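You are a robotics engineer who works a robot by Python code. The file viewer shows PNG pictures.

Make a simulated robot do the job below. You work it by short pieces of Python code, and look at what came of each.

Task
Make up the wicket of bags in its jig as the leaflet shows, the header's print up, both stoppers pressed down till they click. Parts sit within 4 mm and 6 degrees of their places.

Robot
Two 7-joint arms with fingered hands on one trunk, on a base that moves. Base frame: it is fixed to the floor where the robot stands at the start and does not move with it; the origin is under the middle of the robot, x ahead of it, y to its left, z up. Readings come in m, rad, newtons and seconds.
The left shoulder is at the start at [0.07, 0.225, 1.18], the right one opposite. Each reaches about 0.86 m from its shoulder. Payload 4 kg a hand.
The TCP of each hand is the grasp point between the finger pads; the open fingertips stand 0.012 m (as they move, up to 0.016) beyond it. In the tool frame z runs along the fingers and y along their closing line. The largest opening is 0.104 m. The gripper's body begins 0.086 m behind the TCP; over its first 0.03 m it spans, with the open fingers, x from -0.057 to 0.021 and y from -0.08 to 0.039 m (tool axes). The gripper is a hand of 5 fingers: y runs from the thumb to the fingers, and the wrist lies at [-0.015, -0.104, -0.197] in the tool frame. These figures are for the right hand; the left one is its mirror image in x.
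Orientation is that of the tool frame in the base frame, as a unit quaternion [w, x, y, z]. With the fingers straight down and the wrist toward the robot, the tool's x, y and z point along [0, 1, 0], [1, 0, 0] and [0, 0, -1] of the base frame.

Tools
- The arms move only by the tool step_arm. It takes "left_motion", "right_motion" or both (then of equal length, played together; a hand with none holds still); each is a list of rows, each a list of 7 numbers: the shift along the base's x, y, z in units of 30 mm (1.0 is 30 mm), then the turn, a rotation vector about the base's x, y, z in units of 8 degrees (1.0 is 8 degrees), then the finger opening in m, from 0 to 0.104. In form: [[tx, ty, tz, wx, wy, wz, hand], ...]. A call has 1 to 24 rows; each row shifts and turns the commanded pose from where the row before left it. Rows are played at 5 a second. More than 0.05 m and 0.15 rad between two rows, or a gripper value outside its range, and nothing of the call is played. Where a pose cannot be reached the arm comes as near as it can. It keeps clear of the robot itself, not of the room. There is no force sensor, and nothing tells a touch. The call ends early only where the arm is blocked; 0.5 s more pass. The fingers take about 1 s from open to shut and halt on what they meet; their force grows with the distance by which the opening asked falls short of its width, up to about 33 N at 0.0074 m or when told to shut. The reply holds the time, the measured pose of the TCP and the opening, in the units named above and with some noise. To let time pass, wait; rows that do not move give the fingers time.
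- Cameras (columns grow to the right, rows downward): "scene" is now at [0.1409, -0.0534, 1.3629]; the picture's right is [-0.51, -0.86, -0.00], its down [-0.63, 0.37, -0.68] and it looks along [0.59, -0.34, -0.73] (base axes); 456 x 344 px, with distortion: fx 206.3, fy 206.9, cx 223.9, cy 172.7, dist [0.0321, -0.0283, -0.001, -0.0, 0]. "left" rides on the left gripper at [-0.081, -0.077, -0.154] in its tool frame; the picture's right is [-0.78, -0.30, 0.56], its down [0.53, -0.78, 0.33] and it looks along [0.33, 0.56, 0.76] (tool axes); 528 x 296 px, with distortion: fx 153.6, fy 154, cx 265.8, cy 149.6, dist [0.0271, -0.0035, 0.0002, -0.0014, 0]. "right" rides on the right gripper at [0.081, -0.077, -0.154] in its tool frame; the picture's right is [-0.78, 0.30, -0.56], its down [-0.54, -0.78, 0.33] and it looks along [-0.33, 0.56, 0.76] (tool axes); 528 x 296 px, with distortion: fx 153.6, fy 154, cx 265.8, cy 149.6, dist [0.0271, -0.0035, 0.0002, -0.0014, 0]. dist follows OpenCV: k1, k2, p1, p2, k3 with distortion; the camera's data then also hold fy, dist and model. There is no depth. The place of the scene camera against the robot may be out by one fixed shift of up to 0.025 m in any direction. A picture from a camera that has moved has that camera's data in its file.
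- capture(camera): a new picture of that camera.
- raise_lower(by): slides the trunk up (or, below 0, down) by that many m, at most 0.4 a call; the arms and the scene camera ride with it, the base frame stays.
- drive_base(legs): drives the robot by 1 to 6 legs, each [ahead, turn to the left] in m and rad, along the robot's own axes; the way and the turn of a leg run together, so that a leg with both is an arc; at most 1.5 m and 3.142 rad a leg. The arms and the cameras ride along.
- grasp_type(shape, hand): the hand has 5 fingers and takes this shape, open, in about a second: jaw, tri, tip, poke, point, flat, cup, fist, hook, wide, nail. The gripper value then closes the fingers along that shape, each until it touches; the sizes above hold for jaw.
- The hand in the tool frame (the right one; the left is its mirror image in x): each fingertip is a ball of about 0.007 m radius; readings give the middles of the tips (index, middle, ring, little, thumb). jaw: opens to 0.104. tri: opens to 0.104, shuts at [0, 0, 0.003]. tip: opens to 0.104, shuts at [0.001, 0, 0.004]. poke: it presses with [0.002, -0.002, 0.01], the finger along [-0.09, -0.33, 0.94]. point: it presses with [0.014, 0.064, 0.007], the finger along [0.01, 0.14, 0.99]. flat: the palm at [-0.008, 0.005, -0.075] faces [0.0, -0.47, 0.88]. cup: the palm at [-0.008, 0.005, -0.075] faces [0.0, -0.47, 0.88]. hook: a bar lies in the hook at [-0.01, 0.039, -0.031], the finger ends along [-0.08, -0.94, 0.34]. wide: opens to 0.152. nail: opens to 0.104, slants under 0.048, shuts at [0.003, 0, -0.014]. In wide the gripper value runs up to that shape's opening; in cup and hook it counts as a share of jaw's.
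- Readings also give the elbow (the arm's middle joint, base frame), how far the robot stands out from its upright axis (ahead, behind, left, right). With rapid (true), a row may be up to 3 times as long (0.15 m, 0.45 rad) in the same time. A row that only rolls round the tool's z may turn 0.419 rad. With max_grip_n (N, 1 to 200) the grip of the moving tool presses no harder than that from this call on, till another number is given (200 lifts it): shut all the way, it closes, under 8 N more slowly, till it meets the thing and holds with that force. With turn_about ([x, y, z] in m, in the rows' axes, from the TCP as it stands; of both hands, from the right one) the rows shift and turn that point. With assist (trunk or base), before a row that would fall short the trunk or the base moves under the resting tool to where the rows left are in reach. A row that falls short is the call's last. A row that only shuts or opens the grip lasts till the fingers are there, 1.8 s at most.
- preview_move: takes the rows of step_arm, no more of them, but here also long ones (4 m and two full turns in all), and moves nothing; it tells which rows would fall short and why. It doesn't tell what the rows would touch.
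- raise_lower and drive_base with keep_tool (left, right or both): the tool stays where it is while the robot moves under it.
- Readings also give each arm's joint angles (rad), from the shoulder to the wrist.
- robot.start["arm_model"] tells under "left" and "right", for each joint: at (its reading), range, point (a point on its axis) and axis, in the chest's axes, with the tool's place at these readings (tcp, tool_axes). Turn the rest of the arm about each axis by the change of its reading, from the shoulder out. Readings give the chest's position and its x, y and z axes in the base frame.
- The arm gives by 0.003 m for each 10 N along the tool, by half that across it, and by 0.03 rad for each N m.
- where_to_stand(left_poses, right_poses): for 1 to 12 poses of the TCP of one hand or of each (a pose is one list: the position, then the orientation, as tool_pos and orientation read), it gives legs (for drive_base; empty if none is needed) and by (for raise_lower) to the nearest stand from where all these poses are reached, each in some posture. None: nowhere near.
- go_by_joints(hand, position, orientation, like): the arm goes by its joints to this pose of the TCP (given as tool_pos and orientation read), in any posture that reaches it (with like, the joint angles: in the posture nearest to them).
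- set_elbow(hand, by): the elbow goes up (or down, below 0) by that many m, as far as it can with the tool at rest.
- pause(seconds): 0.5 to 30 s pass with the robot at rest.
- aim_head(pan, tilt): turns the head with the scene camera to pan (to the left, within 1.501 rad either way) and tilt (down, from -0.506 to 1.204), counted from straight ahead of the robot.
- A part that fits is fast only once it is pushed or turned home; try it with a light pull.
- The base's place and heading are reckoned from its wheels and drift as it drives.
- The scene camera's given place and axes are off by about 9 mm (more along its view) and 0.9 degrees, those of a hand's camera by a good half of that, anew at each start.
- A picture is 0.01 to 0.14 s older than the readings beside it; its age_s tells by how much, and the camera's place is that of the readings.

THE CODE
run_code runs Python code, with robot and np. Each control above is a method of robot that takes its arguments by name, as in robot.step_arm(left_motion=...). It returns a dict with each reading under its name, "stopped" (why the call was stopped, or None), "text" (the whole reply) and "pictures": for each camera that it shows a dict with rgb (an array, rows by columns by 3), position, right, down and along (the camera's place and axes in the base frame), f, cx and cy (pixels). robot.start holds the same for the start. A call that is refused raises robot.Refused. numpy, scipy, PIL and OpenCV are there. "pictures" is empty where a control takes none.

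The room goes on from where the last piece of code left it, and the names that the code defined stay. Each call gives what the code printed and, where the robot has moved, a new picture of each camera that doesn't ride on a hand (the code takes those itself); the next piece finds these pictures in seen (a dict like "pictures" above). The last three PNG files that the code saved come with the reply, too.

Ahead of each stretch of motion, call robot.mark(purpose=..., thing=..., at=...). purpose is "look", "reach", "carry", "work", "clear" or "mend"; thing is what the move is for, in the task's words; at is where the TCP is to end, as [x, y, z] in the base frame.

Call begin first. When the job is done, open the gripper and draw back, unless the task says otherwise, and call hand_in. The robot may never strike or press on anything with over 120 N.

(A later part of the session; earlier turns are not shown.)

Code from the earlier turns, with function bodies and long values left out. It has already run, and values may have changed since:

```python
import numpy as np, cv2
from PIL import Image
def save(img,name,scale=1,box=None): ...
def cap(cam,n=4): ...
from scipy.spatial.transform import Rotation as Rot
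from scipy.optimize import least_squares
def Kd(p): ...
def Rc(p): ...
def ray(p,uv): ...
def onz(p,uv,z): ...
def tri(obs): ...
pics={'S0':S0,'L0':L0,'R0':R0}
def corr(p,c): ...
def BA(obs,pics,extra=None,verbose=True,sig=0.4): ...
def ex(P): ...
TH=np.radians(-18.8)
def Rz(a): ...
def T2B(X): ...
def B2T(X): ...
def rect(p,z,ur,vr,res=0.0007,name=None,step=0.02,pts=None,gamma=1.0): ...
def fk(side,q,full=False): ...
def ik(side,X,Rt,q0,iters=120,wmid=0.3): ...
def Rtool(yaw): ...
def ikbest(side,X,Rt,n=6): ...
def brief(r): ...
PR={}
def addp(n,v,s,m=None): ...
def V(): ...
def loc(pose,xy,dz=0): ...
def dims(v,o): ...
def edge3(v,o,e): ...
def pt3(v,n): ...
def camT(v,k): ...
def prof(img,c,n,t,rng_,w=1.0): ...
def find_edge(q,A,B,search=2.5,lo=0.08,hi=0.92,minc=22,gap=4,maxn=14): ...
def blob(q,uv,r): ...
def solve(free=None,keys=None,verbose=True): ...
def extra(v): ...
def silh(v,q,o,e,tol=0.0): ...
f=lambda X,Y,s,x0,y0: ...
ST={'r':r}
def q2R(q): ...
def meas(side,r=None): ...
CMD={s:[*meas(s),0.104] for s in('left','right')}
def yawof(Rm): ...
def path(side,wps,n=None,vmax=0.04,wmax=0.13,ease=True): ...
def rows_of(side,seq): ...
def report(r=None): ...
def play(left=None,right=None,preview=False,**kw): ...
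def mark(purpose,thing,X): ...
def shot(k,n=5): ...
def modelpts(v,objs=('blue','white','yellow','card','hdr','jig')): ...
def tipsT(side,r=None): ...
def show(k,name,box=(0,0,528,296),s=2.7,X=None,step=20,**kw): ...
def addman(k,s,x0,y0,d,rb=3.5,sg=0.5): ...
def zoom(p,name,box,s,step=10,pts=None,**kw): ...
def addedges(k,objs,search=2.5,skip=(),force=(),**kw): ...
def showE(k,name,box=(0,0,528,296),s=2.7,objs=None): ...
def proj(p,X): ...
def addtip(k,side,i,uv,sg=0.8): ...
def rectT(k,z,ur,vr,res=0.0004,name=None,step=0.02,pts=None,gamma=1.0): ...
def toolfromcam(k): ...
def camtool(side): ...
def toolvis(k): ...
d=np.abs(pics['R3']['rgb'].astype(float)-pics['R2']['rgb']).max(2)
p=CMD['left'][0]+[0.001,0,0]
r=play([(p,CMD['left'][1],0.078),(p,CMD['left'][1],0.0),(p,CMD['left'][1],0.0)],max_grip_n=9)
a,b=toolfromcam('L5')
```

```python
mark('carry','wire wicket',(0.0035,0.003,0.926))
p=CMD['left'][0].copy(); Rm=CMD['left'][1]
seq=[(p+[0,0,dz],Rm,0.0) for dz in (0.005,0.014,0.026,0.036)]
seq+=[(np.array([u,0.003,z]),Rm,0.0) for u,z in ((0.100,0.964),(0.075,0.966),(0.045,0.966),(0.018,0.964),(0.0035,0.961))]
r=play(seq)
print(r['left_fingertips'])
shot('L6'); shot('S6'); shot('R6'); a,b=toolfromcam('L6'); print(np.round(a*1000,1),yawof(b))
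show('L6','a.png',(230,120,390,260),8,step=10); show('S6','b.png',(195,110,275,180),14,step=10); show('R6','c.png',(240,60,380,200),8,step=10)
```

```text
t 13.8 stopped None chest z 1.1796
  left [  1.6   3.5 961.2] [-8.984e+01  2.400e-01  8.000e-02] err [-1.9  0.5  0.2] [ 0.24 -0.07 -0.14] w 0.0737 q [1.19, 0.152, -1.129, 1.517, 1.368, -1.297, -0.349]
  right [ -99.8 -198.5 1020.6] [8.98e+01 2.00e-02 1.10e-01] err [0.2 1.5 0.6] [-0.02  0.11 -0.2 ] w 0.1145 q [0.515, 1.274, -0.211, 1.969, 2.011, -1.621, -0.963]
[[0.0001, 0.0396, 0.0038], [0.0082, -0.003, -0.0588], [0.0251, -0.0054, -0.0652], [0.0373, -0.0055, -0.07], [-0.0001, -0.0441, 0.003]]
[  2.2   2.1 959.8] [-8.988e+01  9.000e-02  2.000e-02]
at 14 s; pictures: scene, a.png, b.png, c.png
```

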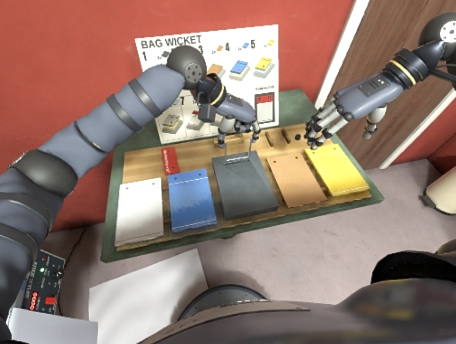

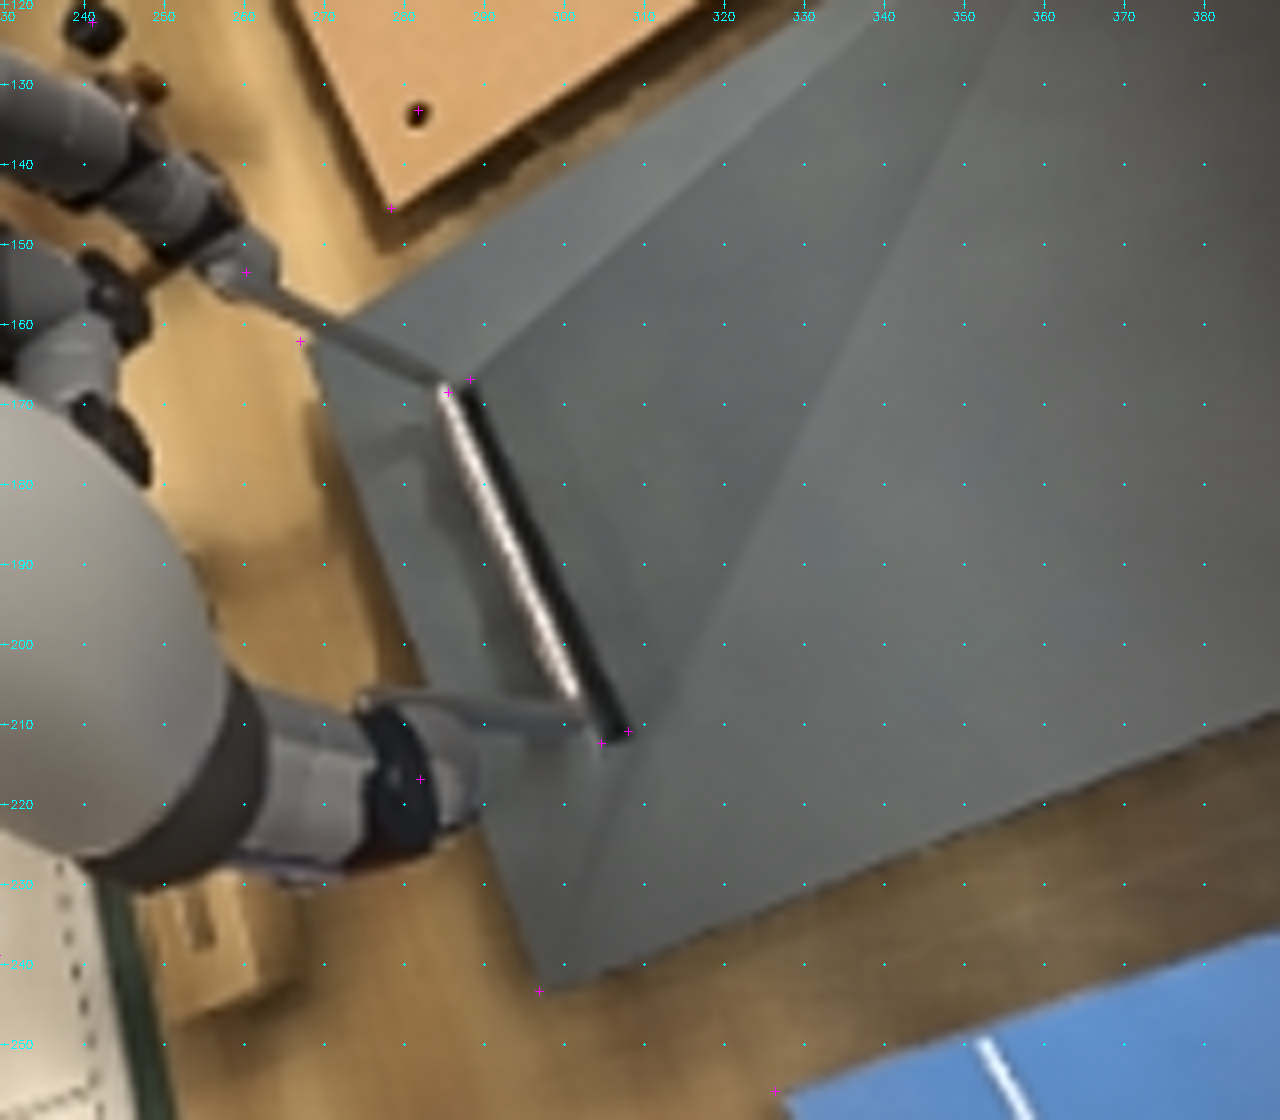

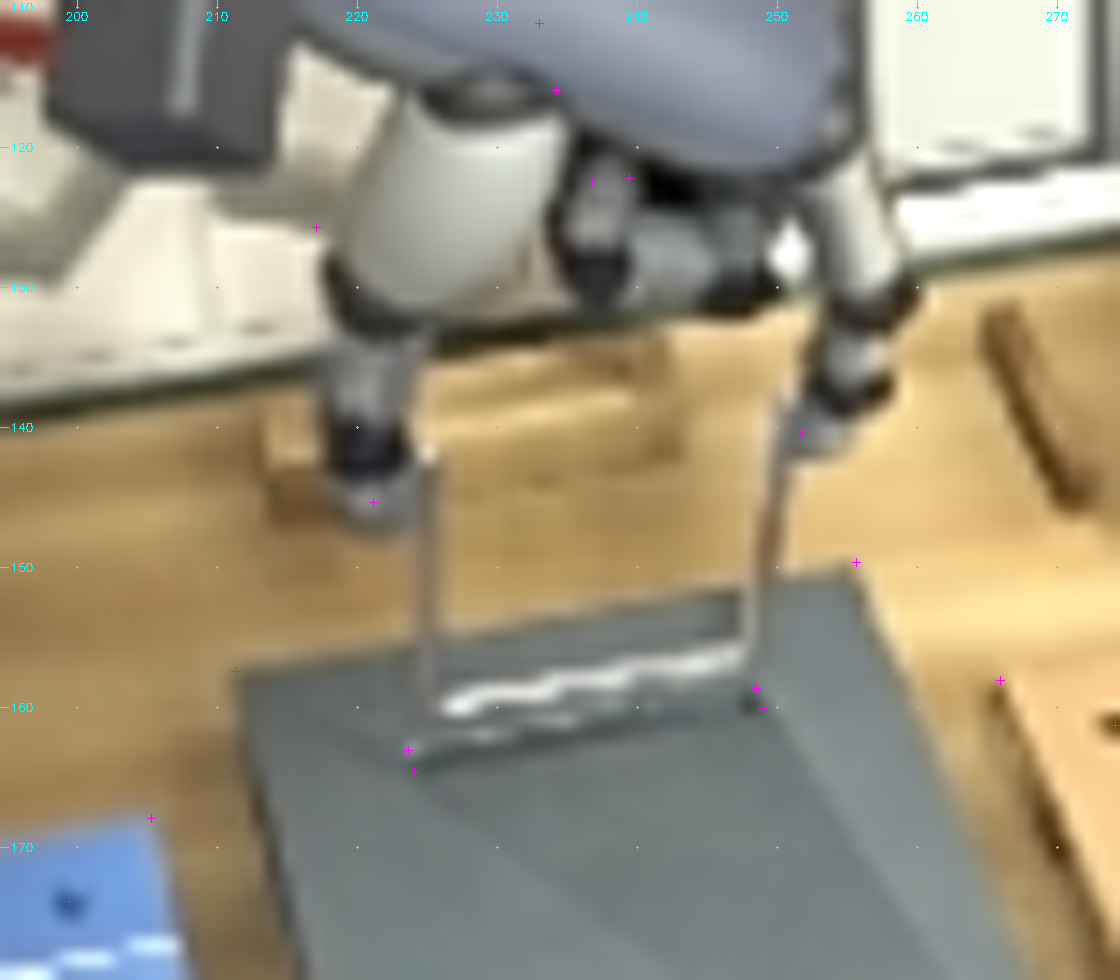

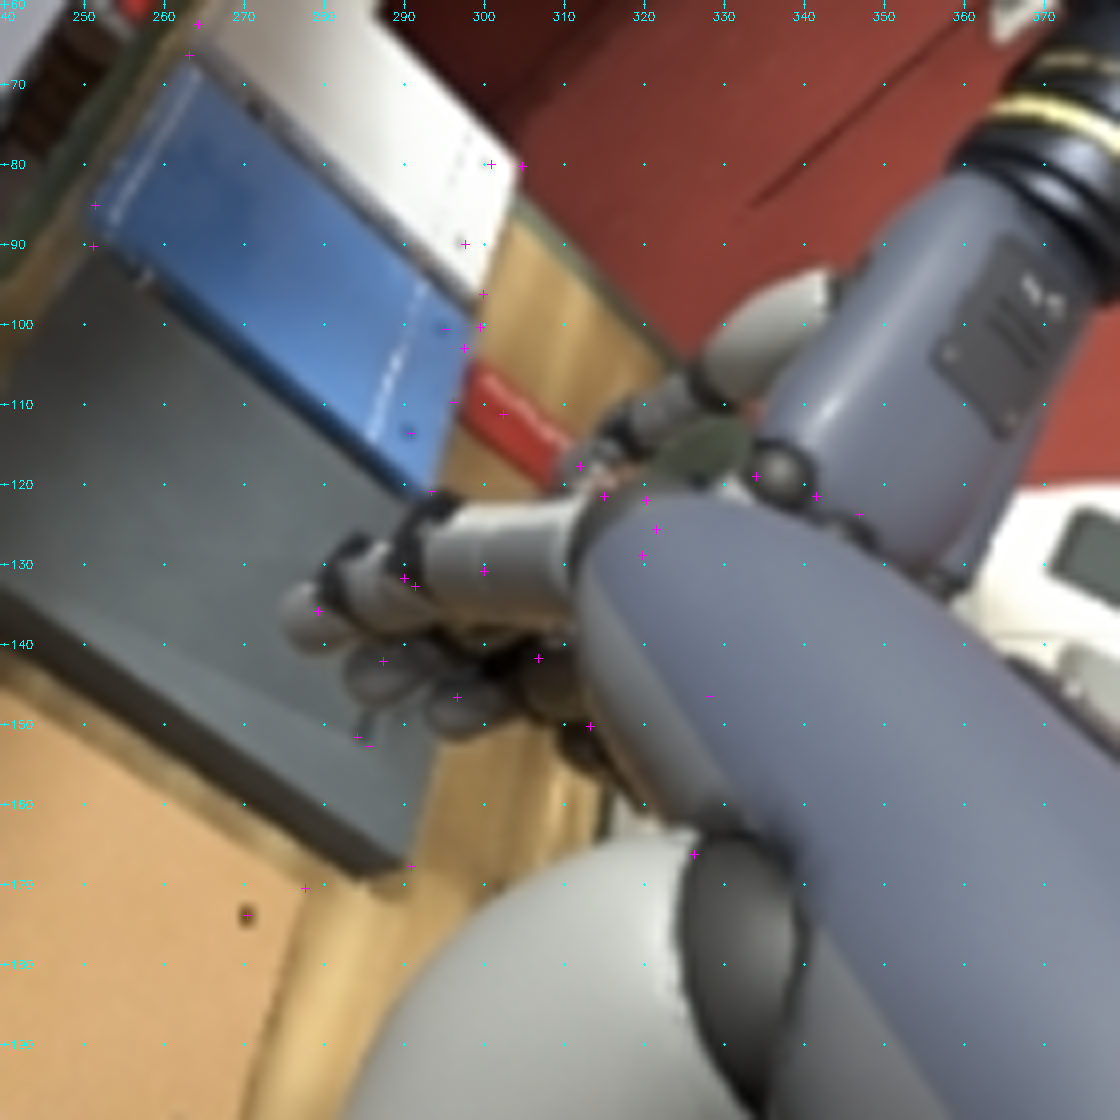

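```python
def locate(k,objs,force=(),skip=(),s0=3.5,verbose=True):
    if 'j'+k not in PR: addp('j'+k,np.zeros(6),[.002]*3+[.003]*3)
    PR['j'+k][2][:]=[.0015]*3+[.002]*3
    for it in range(2):
        addedges(k,objs,s0 if it==0 else 1.75,force=force,skip=skip)
        solve(free=['j'+k],keys=[k],verbose=verbose and it==1)
    if k[0]!='S': a,b=toolvis(k); print(k,'tool',np.round(a*1000,1),yawof(b))
_ct=camtool
def camtool(side): return _ct(side)[0],np.array([0.081 if side=='right' else -0.081,-0.077,-0.154])
addman('L5',8,220,120,{'tR':(300,270)})
locate('L5',('jig','slot','card','blue'),force=[('card','L'),('blue','R')])
locate('L6',('jig','slot','card','blue'),force=[('card','L'),('blue','R')],skip=[('slot','F'),('slot','R')])
locate('S6',('jig','blue','white','yellow'))
v=V(); p5,R5=toolvis('L5'); p6,R6=toolvis('L6')
tips=np.array([v['tL'],v['tR']]); print(tips)
def wirepts(tips,Lw,dn=np.array([0,0,-1.]),n=12):
    t=np.linspace(0,1,n)[:,None]
    return np.r_[tips[0]+t*Lw*dn,tips[1]+t*Lw*dn,tips[0]+Lw*dn+t*(tips[1]-tips[0])]
W=(wirepts(tips,0.072)-p5)@R5@R6.T+p6
print(np.round(W[[0,11,12,23]]*1000,1))
show('L6','a.png',(250,145,320,222),15,X=W,step=5,gamma=1.0,gain=1.5); show('S6','b.png',(215,132,260,170),24,X=W,step=5)
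```

```text
cost 41.0 n 141
L5 jigF:0.2/0.4 jigN:0.0/0.1 jigL:0.2/0.1 jigR:0.0/0.1 slotF:-0.1/0.0 slotN:0.0/0.1 slotL:-0.1/0.0 slotR:0.1/0.0 cardF:0.0/0.1 cardL:0.0/0.1 cardR:-0.1/0.0 blueR:0.2/0.3 tR:(-0.3,0.9)
cost 9.8 n 137
L5 tool [109.6   1.5 923.1] [-9.007e+01  8.000e-02 -9.000e-02]
cost 146.8 n 130
L6 jigF:-0.1/0.3 jigN:0.1/0.1 jigL:-0.1/0.3 jigR:0.0/0.1 slotN:0.1/0.1 slotL:-0.1/0.0 cardF:-0.3/0.1 cardN:-0.5/0.1 cardL:-0.1/0.1 cardR:0.1/0.1 blueF:0.1/0.0 blueN:-0.1/0.4 blueR:-0.2/0.4
cost 20.8 n 134
L6 tool [  1.8   1.4 961.5] [-8.997e+01  1.900e-01  3.000e-02]
cost 8.8 n 88
S6 jigF:0.1/0.1 jigR:-0.0/0.1 blueF:-0.1/0.1 blueL:0.0/0.1 blueR:-0.0/0.1 whiteF:-0.0/0.1 whiteL:-0.0/0.1 yellowF:-0.1/0.4 yellowR:0.0/0.1
cost 4.7 n 96
[[ 0.10918731  0.03810354  0.9297179 ]
 [ 0.10959058 -0.03185904  0.92972439]]
[[  1.3  38.  968.2]
 [  1.5  38.2 896.2]
 [  1.9 -31.9 968. ]
 [  2.  -31.8 896. ]]
at 14 s; pictures: a.png, b.png
```

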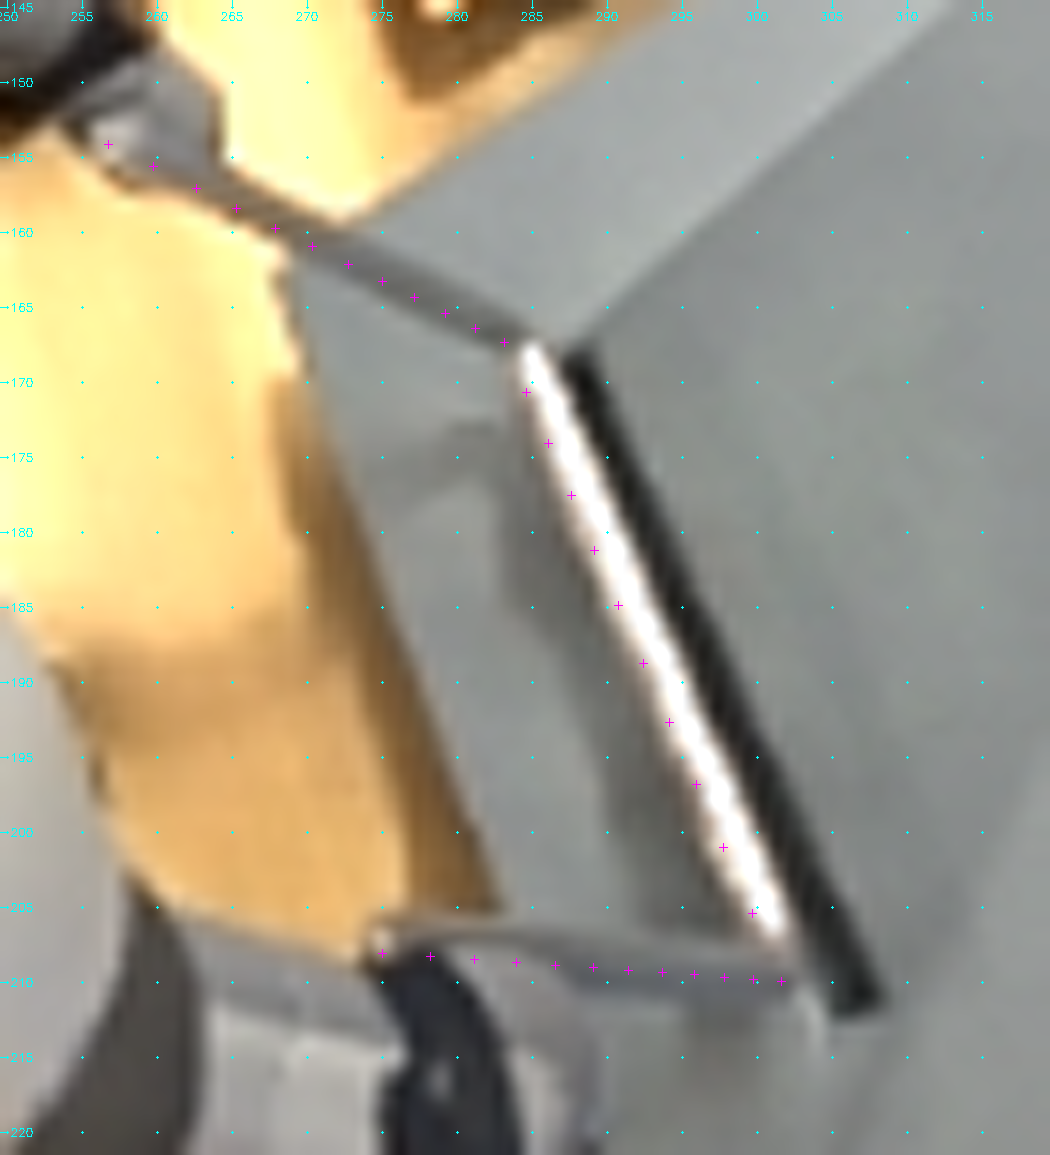

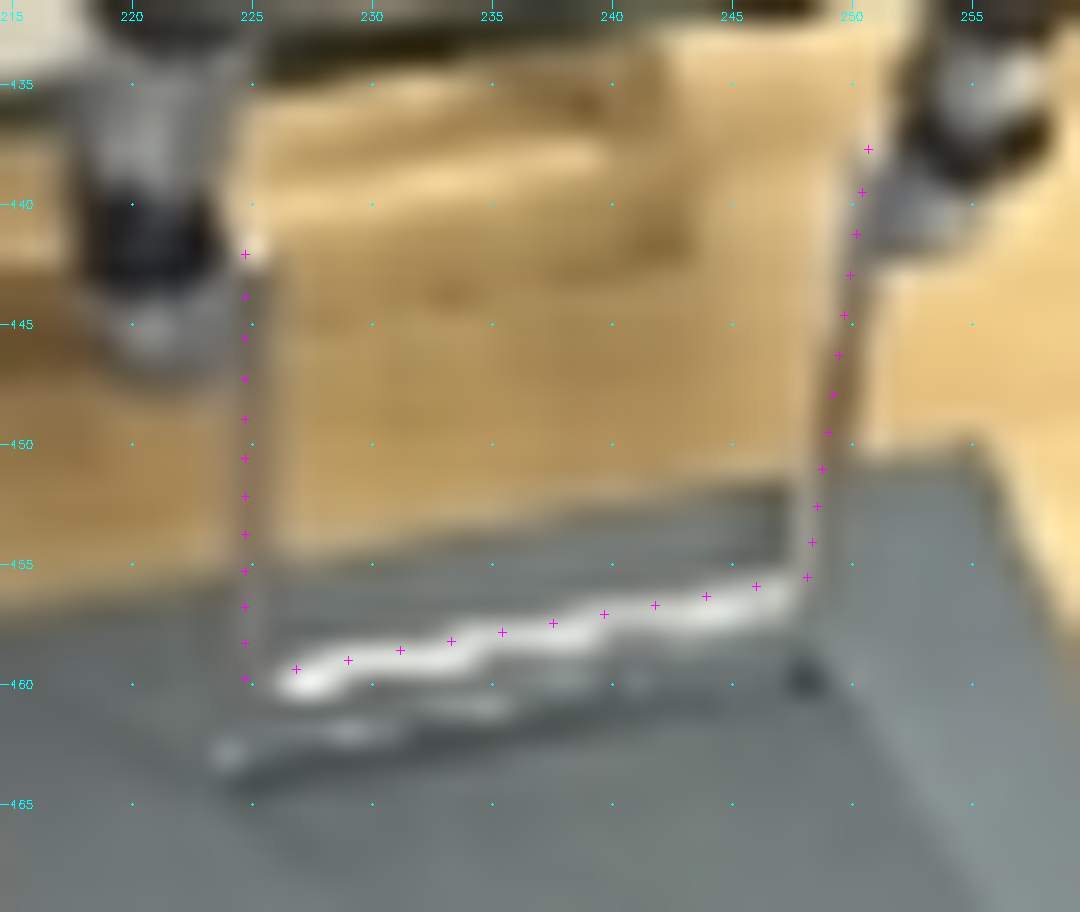

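```python
def lineres(q,A,B,pts):
    K,d=Kd(q); n=np.c_[cv2.undistortPointsIter(np.array(pts,float).reshape(-1,1,2),K,d,None,None,(3,50,1e-9)).reshape(-1,2),np.ones(len(pts))]
    AB=(np.array([A,B])-q['position'])@Rc(q); l=np.cross(AB[0],AB[1]); l/=np.hypot(l[0],l[1]); return n@l*q['f']
def wiremodel(x):
    Rm=Rot.from_rotvec(x[3:6]).as_matrix()
    return np.array([[0,.035,0],[0,-.035,0],[0,.035,-x[6]],[0,-.035,-x[6]]])@Rm.T+x[:3]
v=V(); qL=camT(v,'L6'); qS=camT(v,'S6')
def res(x):
    tl,tr,bl,br=wiremodel(x)
    r=[lineres(qL,tr,br,[(266,158.0),(280,164.9)])/.3,lineres(qL,tl,bl,[(290,208.6),(300,209.4)])/.3,lineres(qL,bl,br,[(285.4,169),(301,206)])/.4,
       lineres(qS,tl,bl,[(224.9,146),(224.9,157)])/.2,lineres(qS,tr,br,[(249.8,145),(248.3,154)])/.2,lineres(qS,bl,br,[(227,159.8),(246,156.7)])/.3,
       (proj(qL,[tl,tr])-[(275,207.3),(256.7,153.6)]).ravel()/.5,(proj(qS,[tl])-[(224.9,141.8)]).ravel()/.4,[(x[2]-.9681)/.001],x[3:6]/.02]
    return np.concatenate(r)
s=least_squares(res,[0.0016,0.003,0.968,0,0,0.005,0.074],x_scale=.001); print(np.round(s.x*1000,1),s.cost,np.round(np.sqrt(np.diag(np.linalg.inv(s.jac.T@s.jac)))*1000,1)); print(np.round(wiremodel(s.x)*1000,1)); print(np.round(s.fun,1))
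print('slot',np.round(loc(v['jig'],[(0,.035),(0,-.035)])*1000,1))
```

```text
[  1.    2.6 968.6  11.1  10.3   5.   73.5] 2.035634997822075 [ 0.5  0.3  0.7  7.7 10.5  6.8  1.5]
[[ 9.000e-01  3.760e+01  9.690e+02]
 [ 1.200e+00 -3.240e+01  9.682e+02]
 [ 1.000e-01  3.840e+01  8.955e+02]
 [ 5.000e-01 -3.160e+01  8.947e+02]]
[-0.1 -0.3 -0.1 -0.2  0.6 -0.3 -0.1 -0.6  0.4  1.1 -0.4  0.1 -0.3  0.2
  0.5 -0.1  0.1  0.5  0.5  0.6  0.5  0.3]
slot [[  1.8  37.7 877.9]
 [  2.1 -32.3 877.9]]
at 14 s; pictures: none, as the robot has not moved
```

```python
WIH=(wiremodel(s.x)-p6)@R6
p=CMD['left'][0].copy(); Rm=CMD['left'][1]
r=play([(p+[0.0008,-0.0003,-0.006],Rm,0.0),(p+[0.001,-0.0005,-0.012],Rm,0.0)])
shot('L7'); shot('S7')
locate('L7',('jig','slot','card','blue'),force=[('card','L'),('blue','R')],skip=[('slot','F'),('slot','R'),('slot','N')],verbose=False)
p7,R7=toolvis('L7'); W=WIH@R7.T+p7; print(np.round(W*1000,1))
show('L7','a.png',(250,145,320,222),15,X=np.r_[W,[edge3(V(),'slot',e)[0] for e in 'FNLR']],step=5,gain=1.5); show('S7','b.png',(215,132,260,170),24,X=W,step=5)
```

```text
t 14.7 stopped None chest z 1.1796
  left [  3.5   1.2 948.9] [-8.996e+01  2.300e-01 -4.000e-02] err [-1.  -1.3 -0.1] [ 0.23  0.04 -0.26] w 0.0731 q [1.173, 0.15, -1.138, 1.503, 1.36, -1.281, -0.368]
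  right [ -99.8 -198.7 1020.6] [8.98e+01 2.00e-02 1.10e-01] err [0.2 1.3 0.6] [-0.02  0.11 -0.2 ] w 0.1145 q [0.515, 1.274, -0.211, 1.969, 2.011, -1.621, -0.963]
cost 93.7 n 118
cost 61.1 n 121
L7 tool [  5.4   1.2 947.1] [-90.36  -0.61  -0.19]
[[  4.7  37.5 954.1]
 [  4.6 -32.5 954.3]
 [  3.7  37.3 880.6]
 [  3.5 -32.7 880.8]]
at 15 s; pictures: scene, a.png, b.png
```

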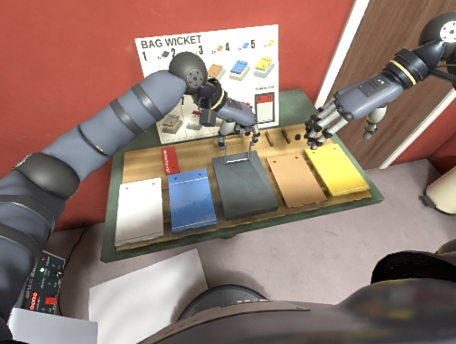

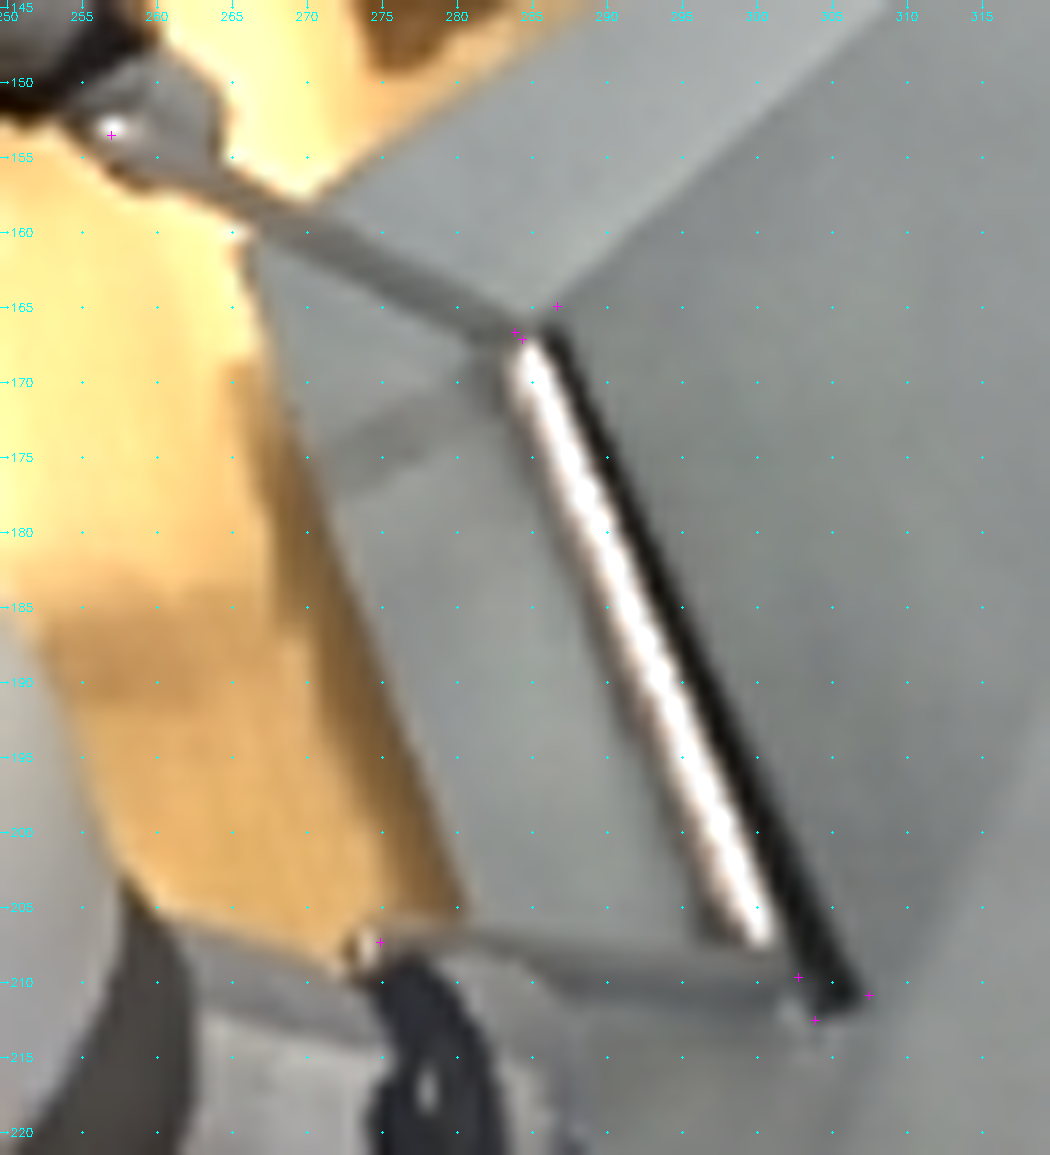

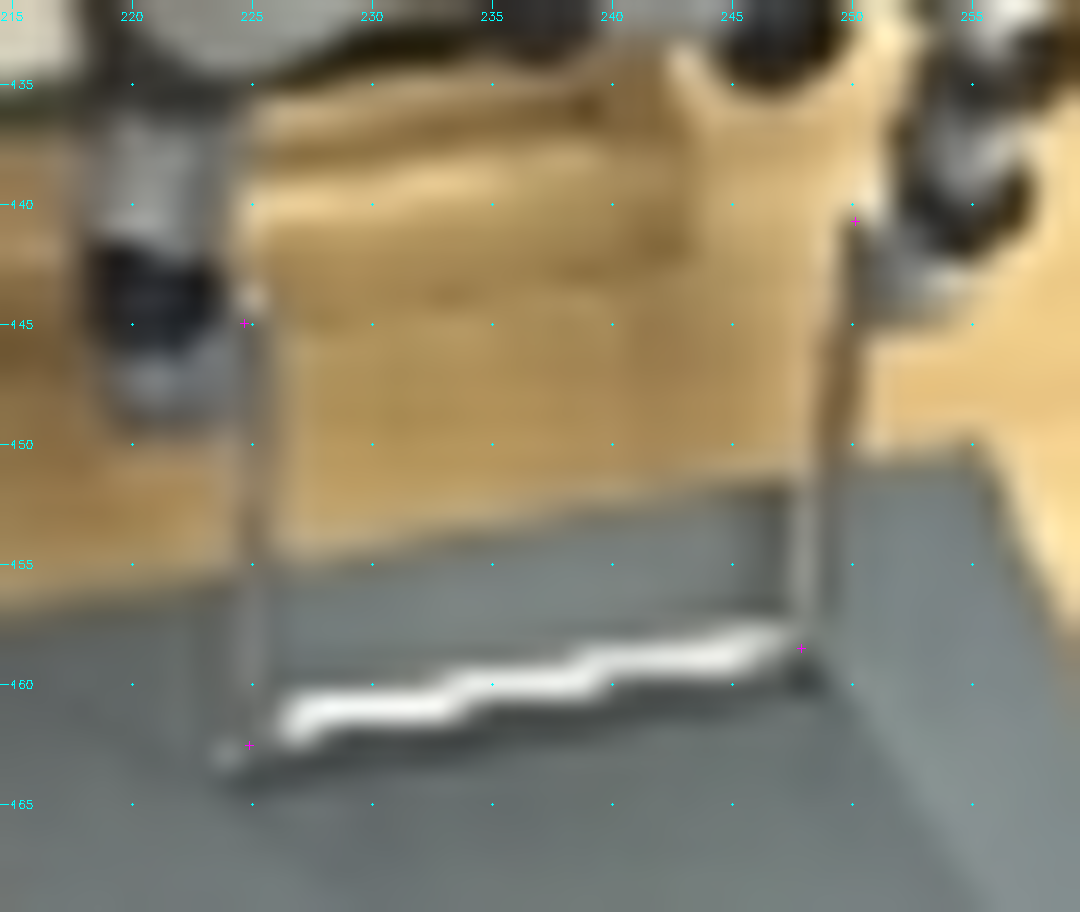

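```python
PR['jL7'][0][:]=0; print([np.round(a,4) for a in toolfromcam('L7')][0])
locate('L7',('jig','slot','card','blue'),force=[('card','L'),('blue','R')],skip=[('slot','F'),('slot','R'),('slot','N')],s0=2.5)
showE('L7','a.png',(220,0,528,296),4)
a=cv2.resize(pics['L6']['rgb'][140:240,240:330],None,fx=8,fy=8,interpolation=cv2.INTER_CUBIC); b=cv2.resize(pics['L7']['rgb'][140:240,240:330],None,fx=8,fy=8,interpolation=cv2.INTER_CUBIC)
Image.fromarray(np.hstack([a,b])).save('b.png')
shot('L8'); print(np.abs(pics['L8']['rgb'].astype(float)-pics['L7']['rgb']).mean(), pics['L8']['position']-pics['L7']['position']); print(ST['r']['left_fingertips'])
show('L8','c.png',(250,145,320,222),15,X=[],step=5,gain=1.5)
```

```text
[0.0046 0.0013 0.9484]
cost 46.3 n 114
L7 jigF:-0.1/0.4 jigN:0.1/0.1 jigL:-0.1/0.2 jigR:0.1/0.1 slotL:-0.2/0.0 cardF:-0.3/0.1 cardN:-0.4/0.2 cardL:-0.1/0.1 cardR:0.0/0.1 blueF:0.0/0.1 blueR:-0.1/0.4
cost 14.9 n 119
L7 tool [3.700e+00 6.000e-01 9.499e+02] [-90.07   0.19   0.  ]
1.3467849952224953 [0. 0. 0.]
[[0.0001, 0.0396, 0.0038], [0.0082, -0.003, -0.0588], [0.0257, -0.0036, -0.0657], [0.0373, -0.0055, -0.07], [0.0004, -0.0441, 0.003]]
at 15 s; pictures: a.png, b.png, c.png
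```

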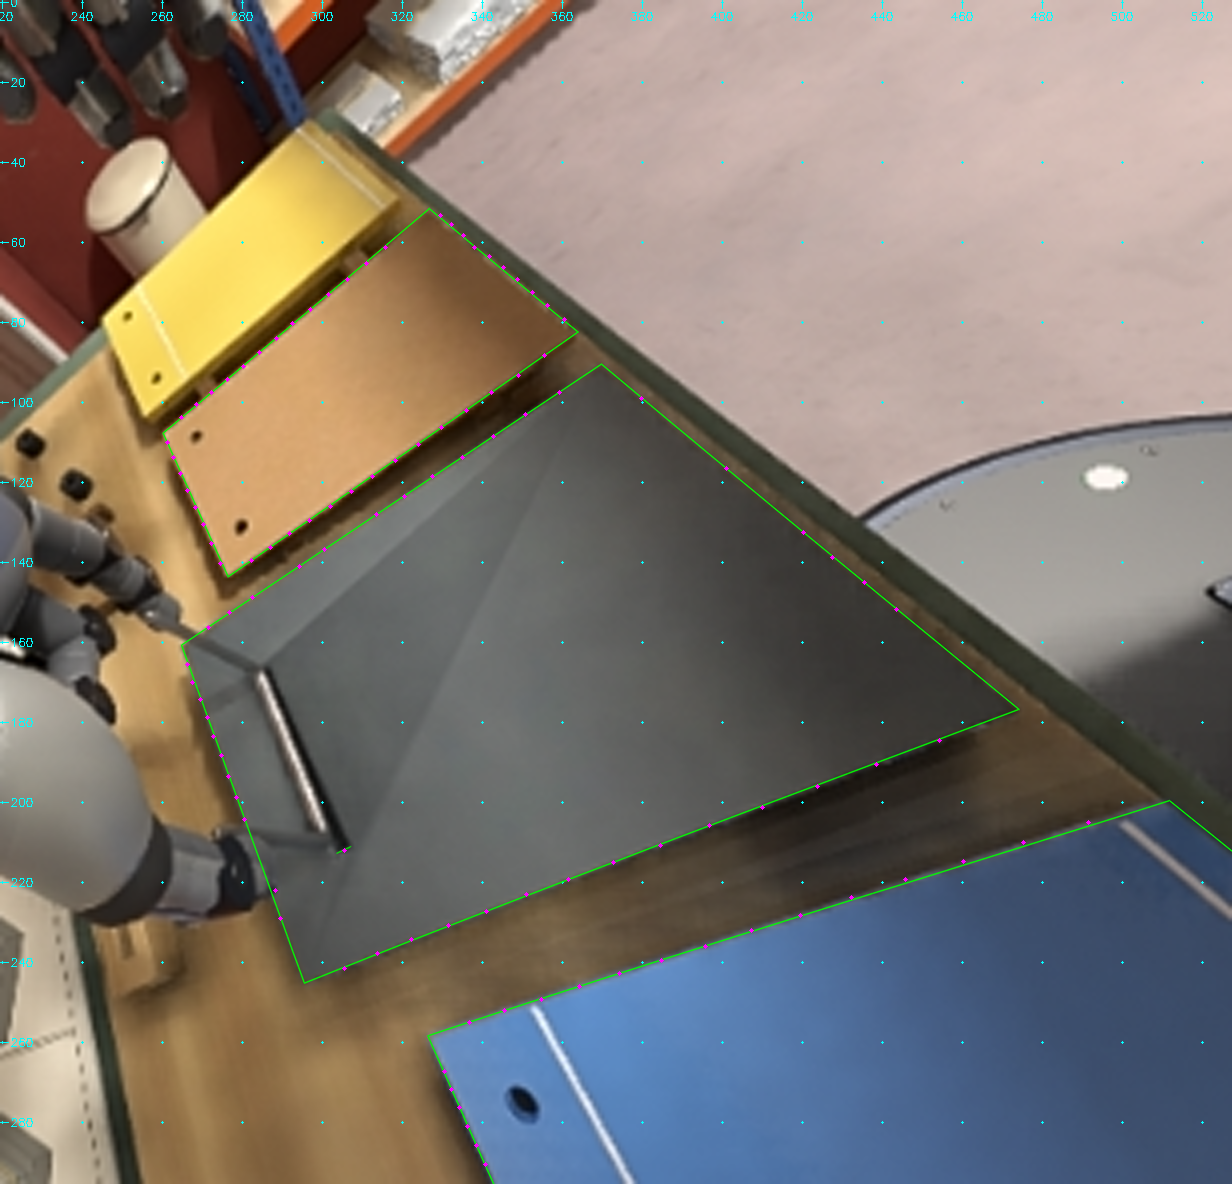

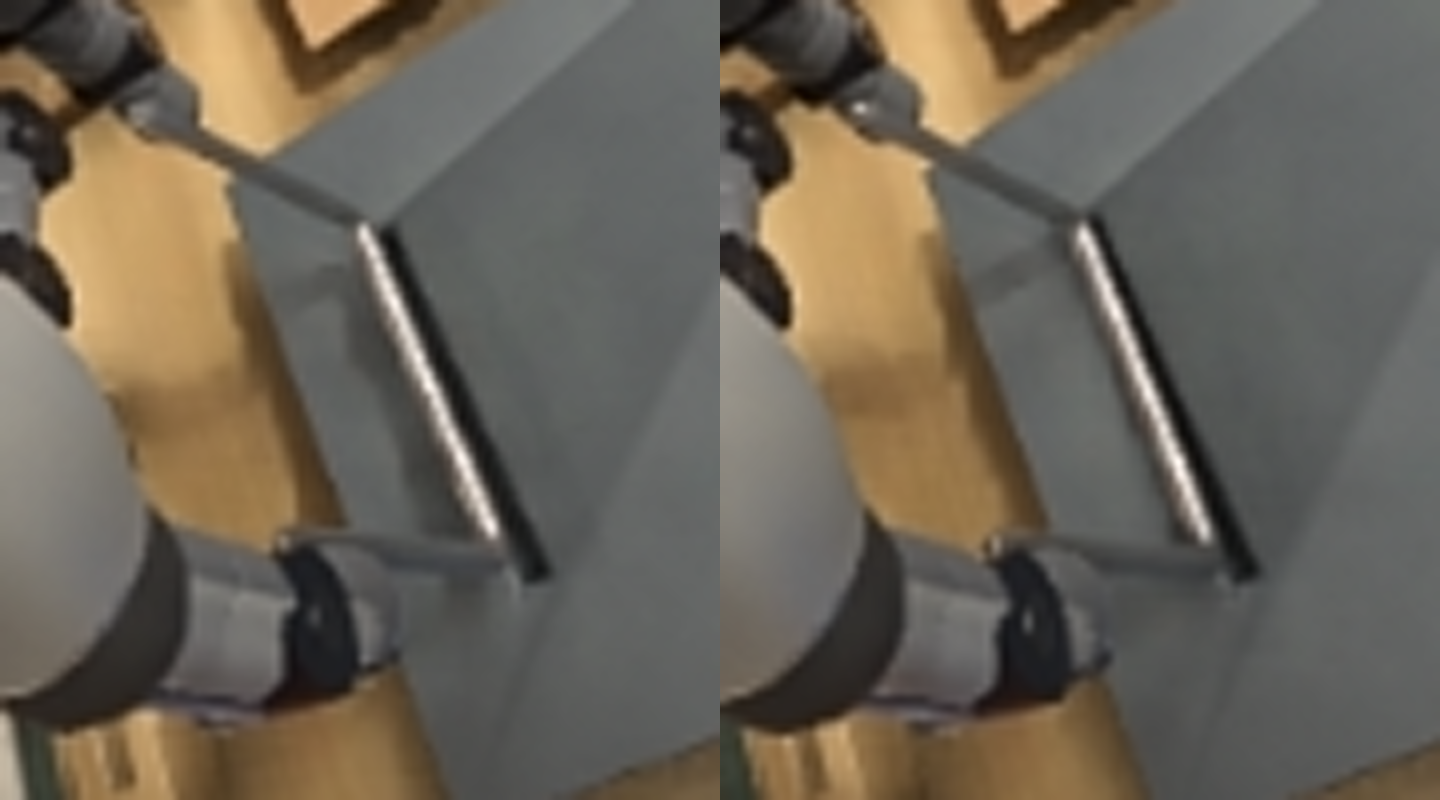

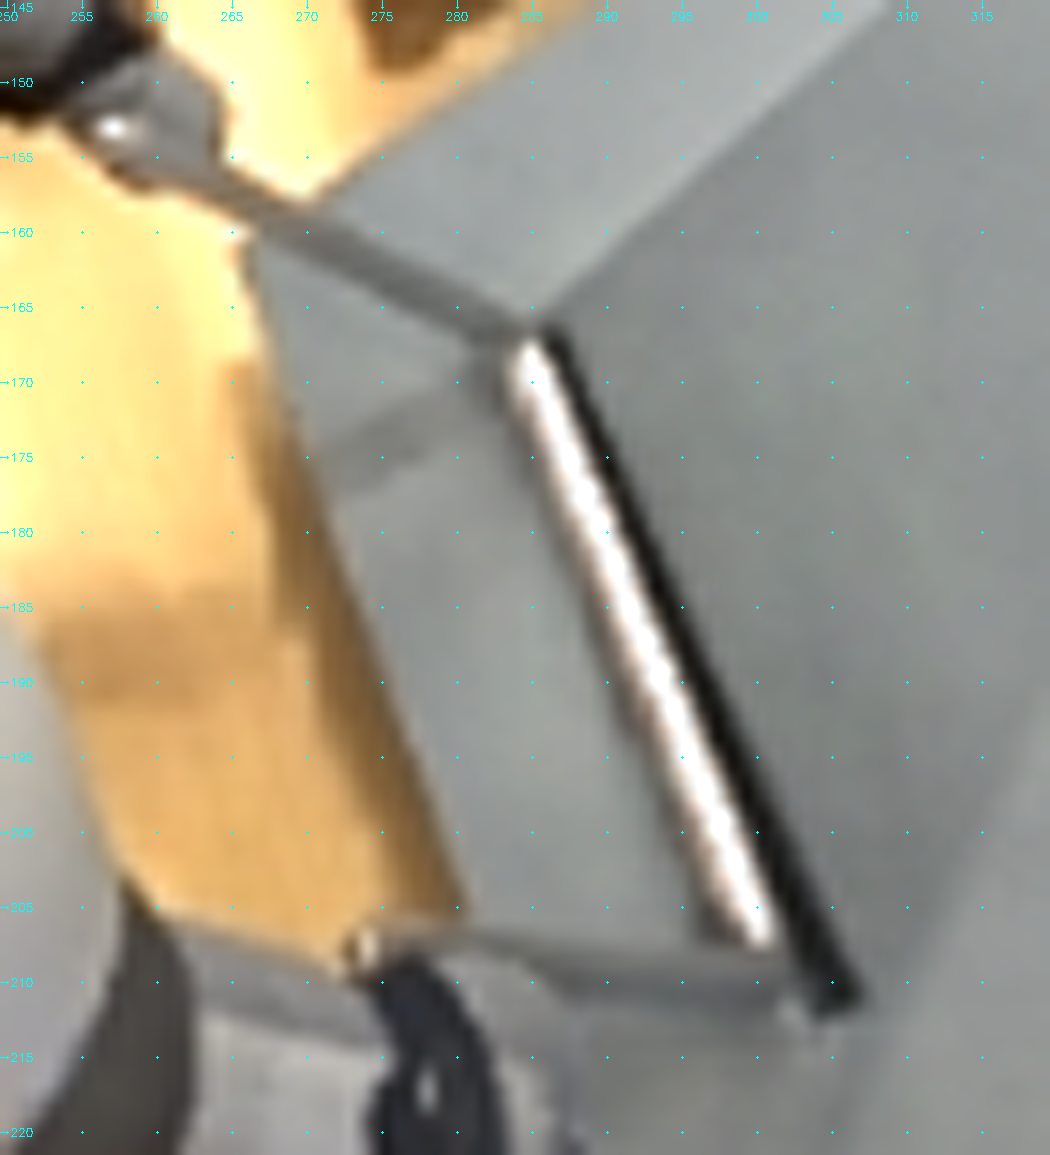

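```python
locate('S7',('jig','blue','white'),verbose=False)
v=V(); qL=camT(v,'L7'); qS=camT(v,'S7')
def res(x):
    tl,tr,bl,br=wiremodel(x)
    r=[lineres(qL,tr,br,[(266,158.1),(280,164.9)])/.3,lineres(qL,tl,bl,[(290,209.2),(299,209.9)])/.3,lineres(qL,bl,br,[(285,168.8),(300,206.5)])/.4,
       lineres(qS,tl,bl,[(225,146),(224.9,157)])/.2,lineres(qS,tr,br,[(249.6,145),(248.3,155)])/.2,lineres(qS,bl,br,[(227,161.5),(246,158.3)])/.3,
       (proj(qL,[tl,tr])-[(274,207.5),(256.9,153.2)]).ravel()/.5,(proj(qS,[tl])-[(225,143.9)]).ravel()/.4,[(x[2]-.957)/.001,(x[6]-.0735)/.0015],x[3:6]/.03]
    return np.concatenate(r)
s=least_squares(res,[0.0016,0.003,0.957,0,0,0.005,0.074],x_scale=.001); print(np.round(s.x*1000,1),s.cost,np.round(np.sqrt(np.diag(np.linalg.inv(s.jac.T@s.jac)))*1000,1)); print(np.round(wiremodel(s.x)*1000,1)); print(np.round(s.fun,1))
print('slot',np.round(loc(v['jig'],[(0,.035),(0,-.035)])*1000,1))
```

```text
cost 1.5 n 75
cost 1.4 n 80
[  3.2   1.9 957.7  12.8   7.1 -11.1  73. ] 3.5089083257146574 [0.5 0.3 0.7 7.8 9.5 7.2 1.1]
[[  3.6  36.9 958.1]
 [  2.8 -33.1 957.2]
 [  3.1  37.9 885.2]
 [  2.3 -32.1 884.3]]
[ 0.2 -0.6  0.  -0.2  0.6 -0.6 -0.1 -0.4  1.7  0.5  0.2 -0.5 -0.1  0.7
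 -0.1  0.4 -0.   0.7  0.7 -0.4  0.4  0.2 -0.4]
slot [[  1.8  37.7 877.9]
 [  2.1 -32.3 877.9]]
at 15 s; pictures: none, as the robot has not moved
```

```python
p=CMD['left'][0].copy(); Rm=CMD['left'][1]
r=play([(p+[-0.0007,0,-0.004],Rm,0.0),(p+[-0.001,0,-0.008],Rm,0.0),(p+[-0.0012,0,-0.014],Rm,0.0),(p+[-0.0015,0,-0.021],Rm,0.0)])
print(r['left_fingertips'])
shot('L9'); shot('S9')
show('L9','a.png',(245,140,325,225),13,X=[],step=5,gain=1.5); show('S9','b.png',(212,132,262,170),22,X=[],step=5)
```

```text
t 16.0 stopped None chest z 1.1796
  left [  2.5   4.1 927.2] [-8.984e+01  2.300e-01 -4.000e-02] err [-0.5  1.6 -0.8] [ 0.23  0.04 -0.14] w 0.0729 q [1.136, 0.157, -1.155, 1.503, 1.335, -1.251, -0.384]
  right [ -99.9 -198.6 1020.6] [8.98e+01 2.00e-02 1.10e-01] err [0.1 1.4 0.6] [-0.02  0.11 -0.2 ] w 0.1145 q [0.515, 1.276, -0.211, 1.969, 2.011, -1.621, -0.963]
[[0.0001, 0.0396, 0.0038], [0.0082, -0.003, -0.0588], [0.0257, -0.0036, -0.0657], [0.0373, -0.0055, -0.07], [-0.0012, -0.044, 0.0034]]
at 16 s; pictures: scene, a.png, b.png
```

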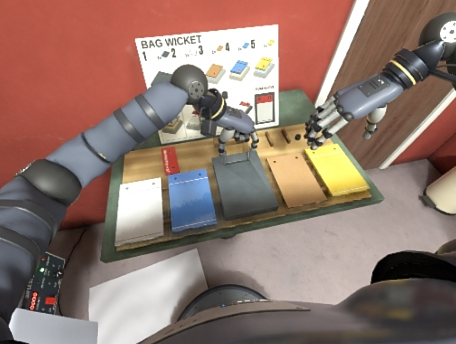

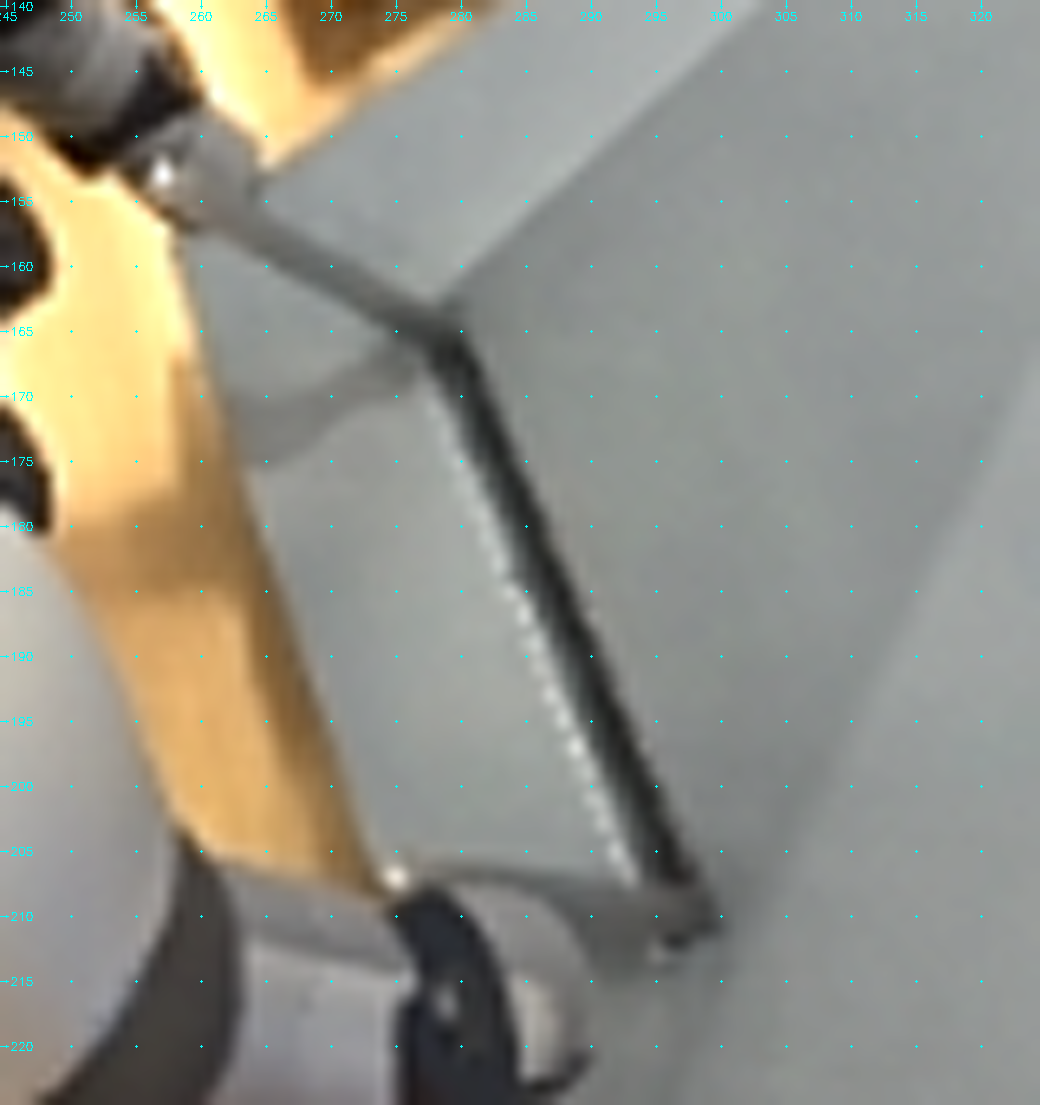

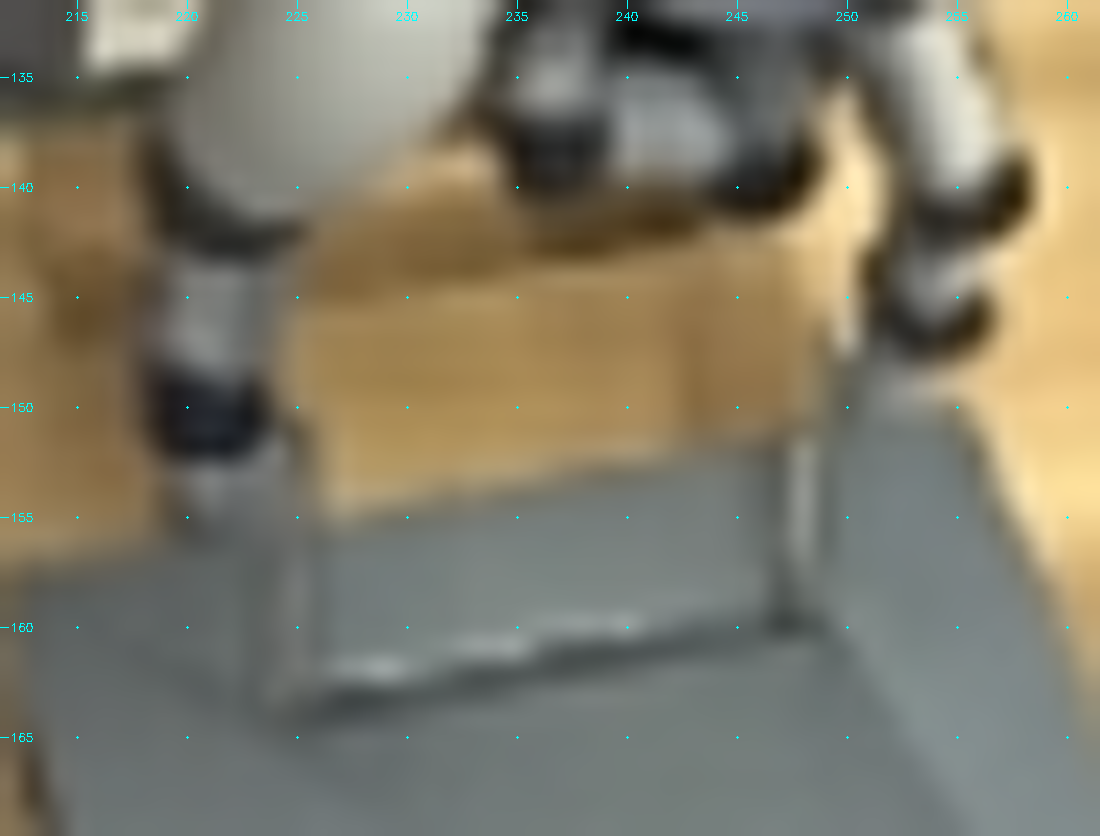

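```python
mark('work','wire wicket',(0.003,0.0025,0.921))
p=CMD['left'][0].copy(); Rm=CMD['left'][1]
r=play([(p+[0,-0.0004,-0.003],Rm,0.0),(p+[0,-0.0008,-0.006],Rm,0.0)])
print(r['left_fingertips'])
shot('L10'); shot('S10')
show('L10','a.png',(245,140,325,225),13,X=[],step=5,gain=1.5); show('S10','b.png',(212,132,262,170),22,X=[],step=5)
```

```text
t 16.7 stopped None chest z 1.1792
  left [  2.5   2.8 924.4] [-89.96  -0.09   0.13] err [-0.5  1.1  2.4] [-0.09 -0.13 -0.26] w 0.072 q [1.129, 0.155, -1.157, 1.496, 1.33, -1.244, -0.391]
  right [-101.4 -199.7 1020.8] [89.8  0.   0. ] err [-1.4  0.3  0.8] [ 0.   0.  -0.2] w 0.1145 q [0.515, 1.274, -0.211, 1.969, 2.011, -1.62, -0.963]
[[0.0001, 0.0396, 0.0038], [0.0082, -0.003, -0.0588], [0.0257, -0.0036, -0.0657], [0.0373, -0.0055, -0.07], [-0.0012, -0.044, 0.0034]]
at 17 s; pictures: scene, a.png, b.png
```

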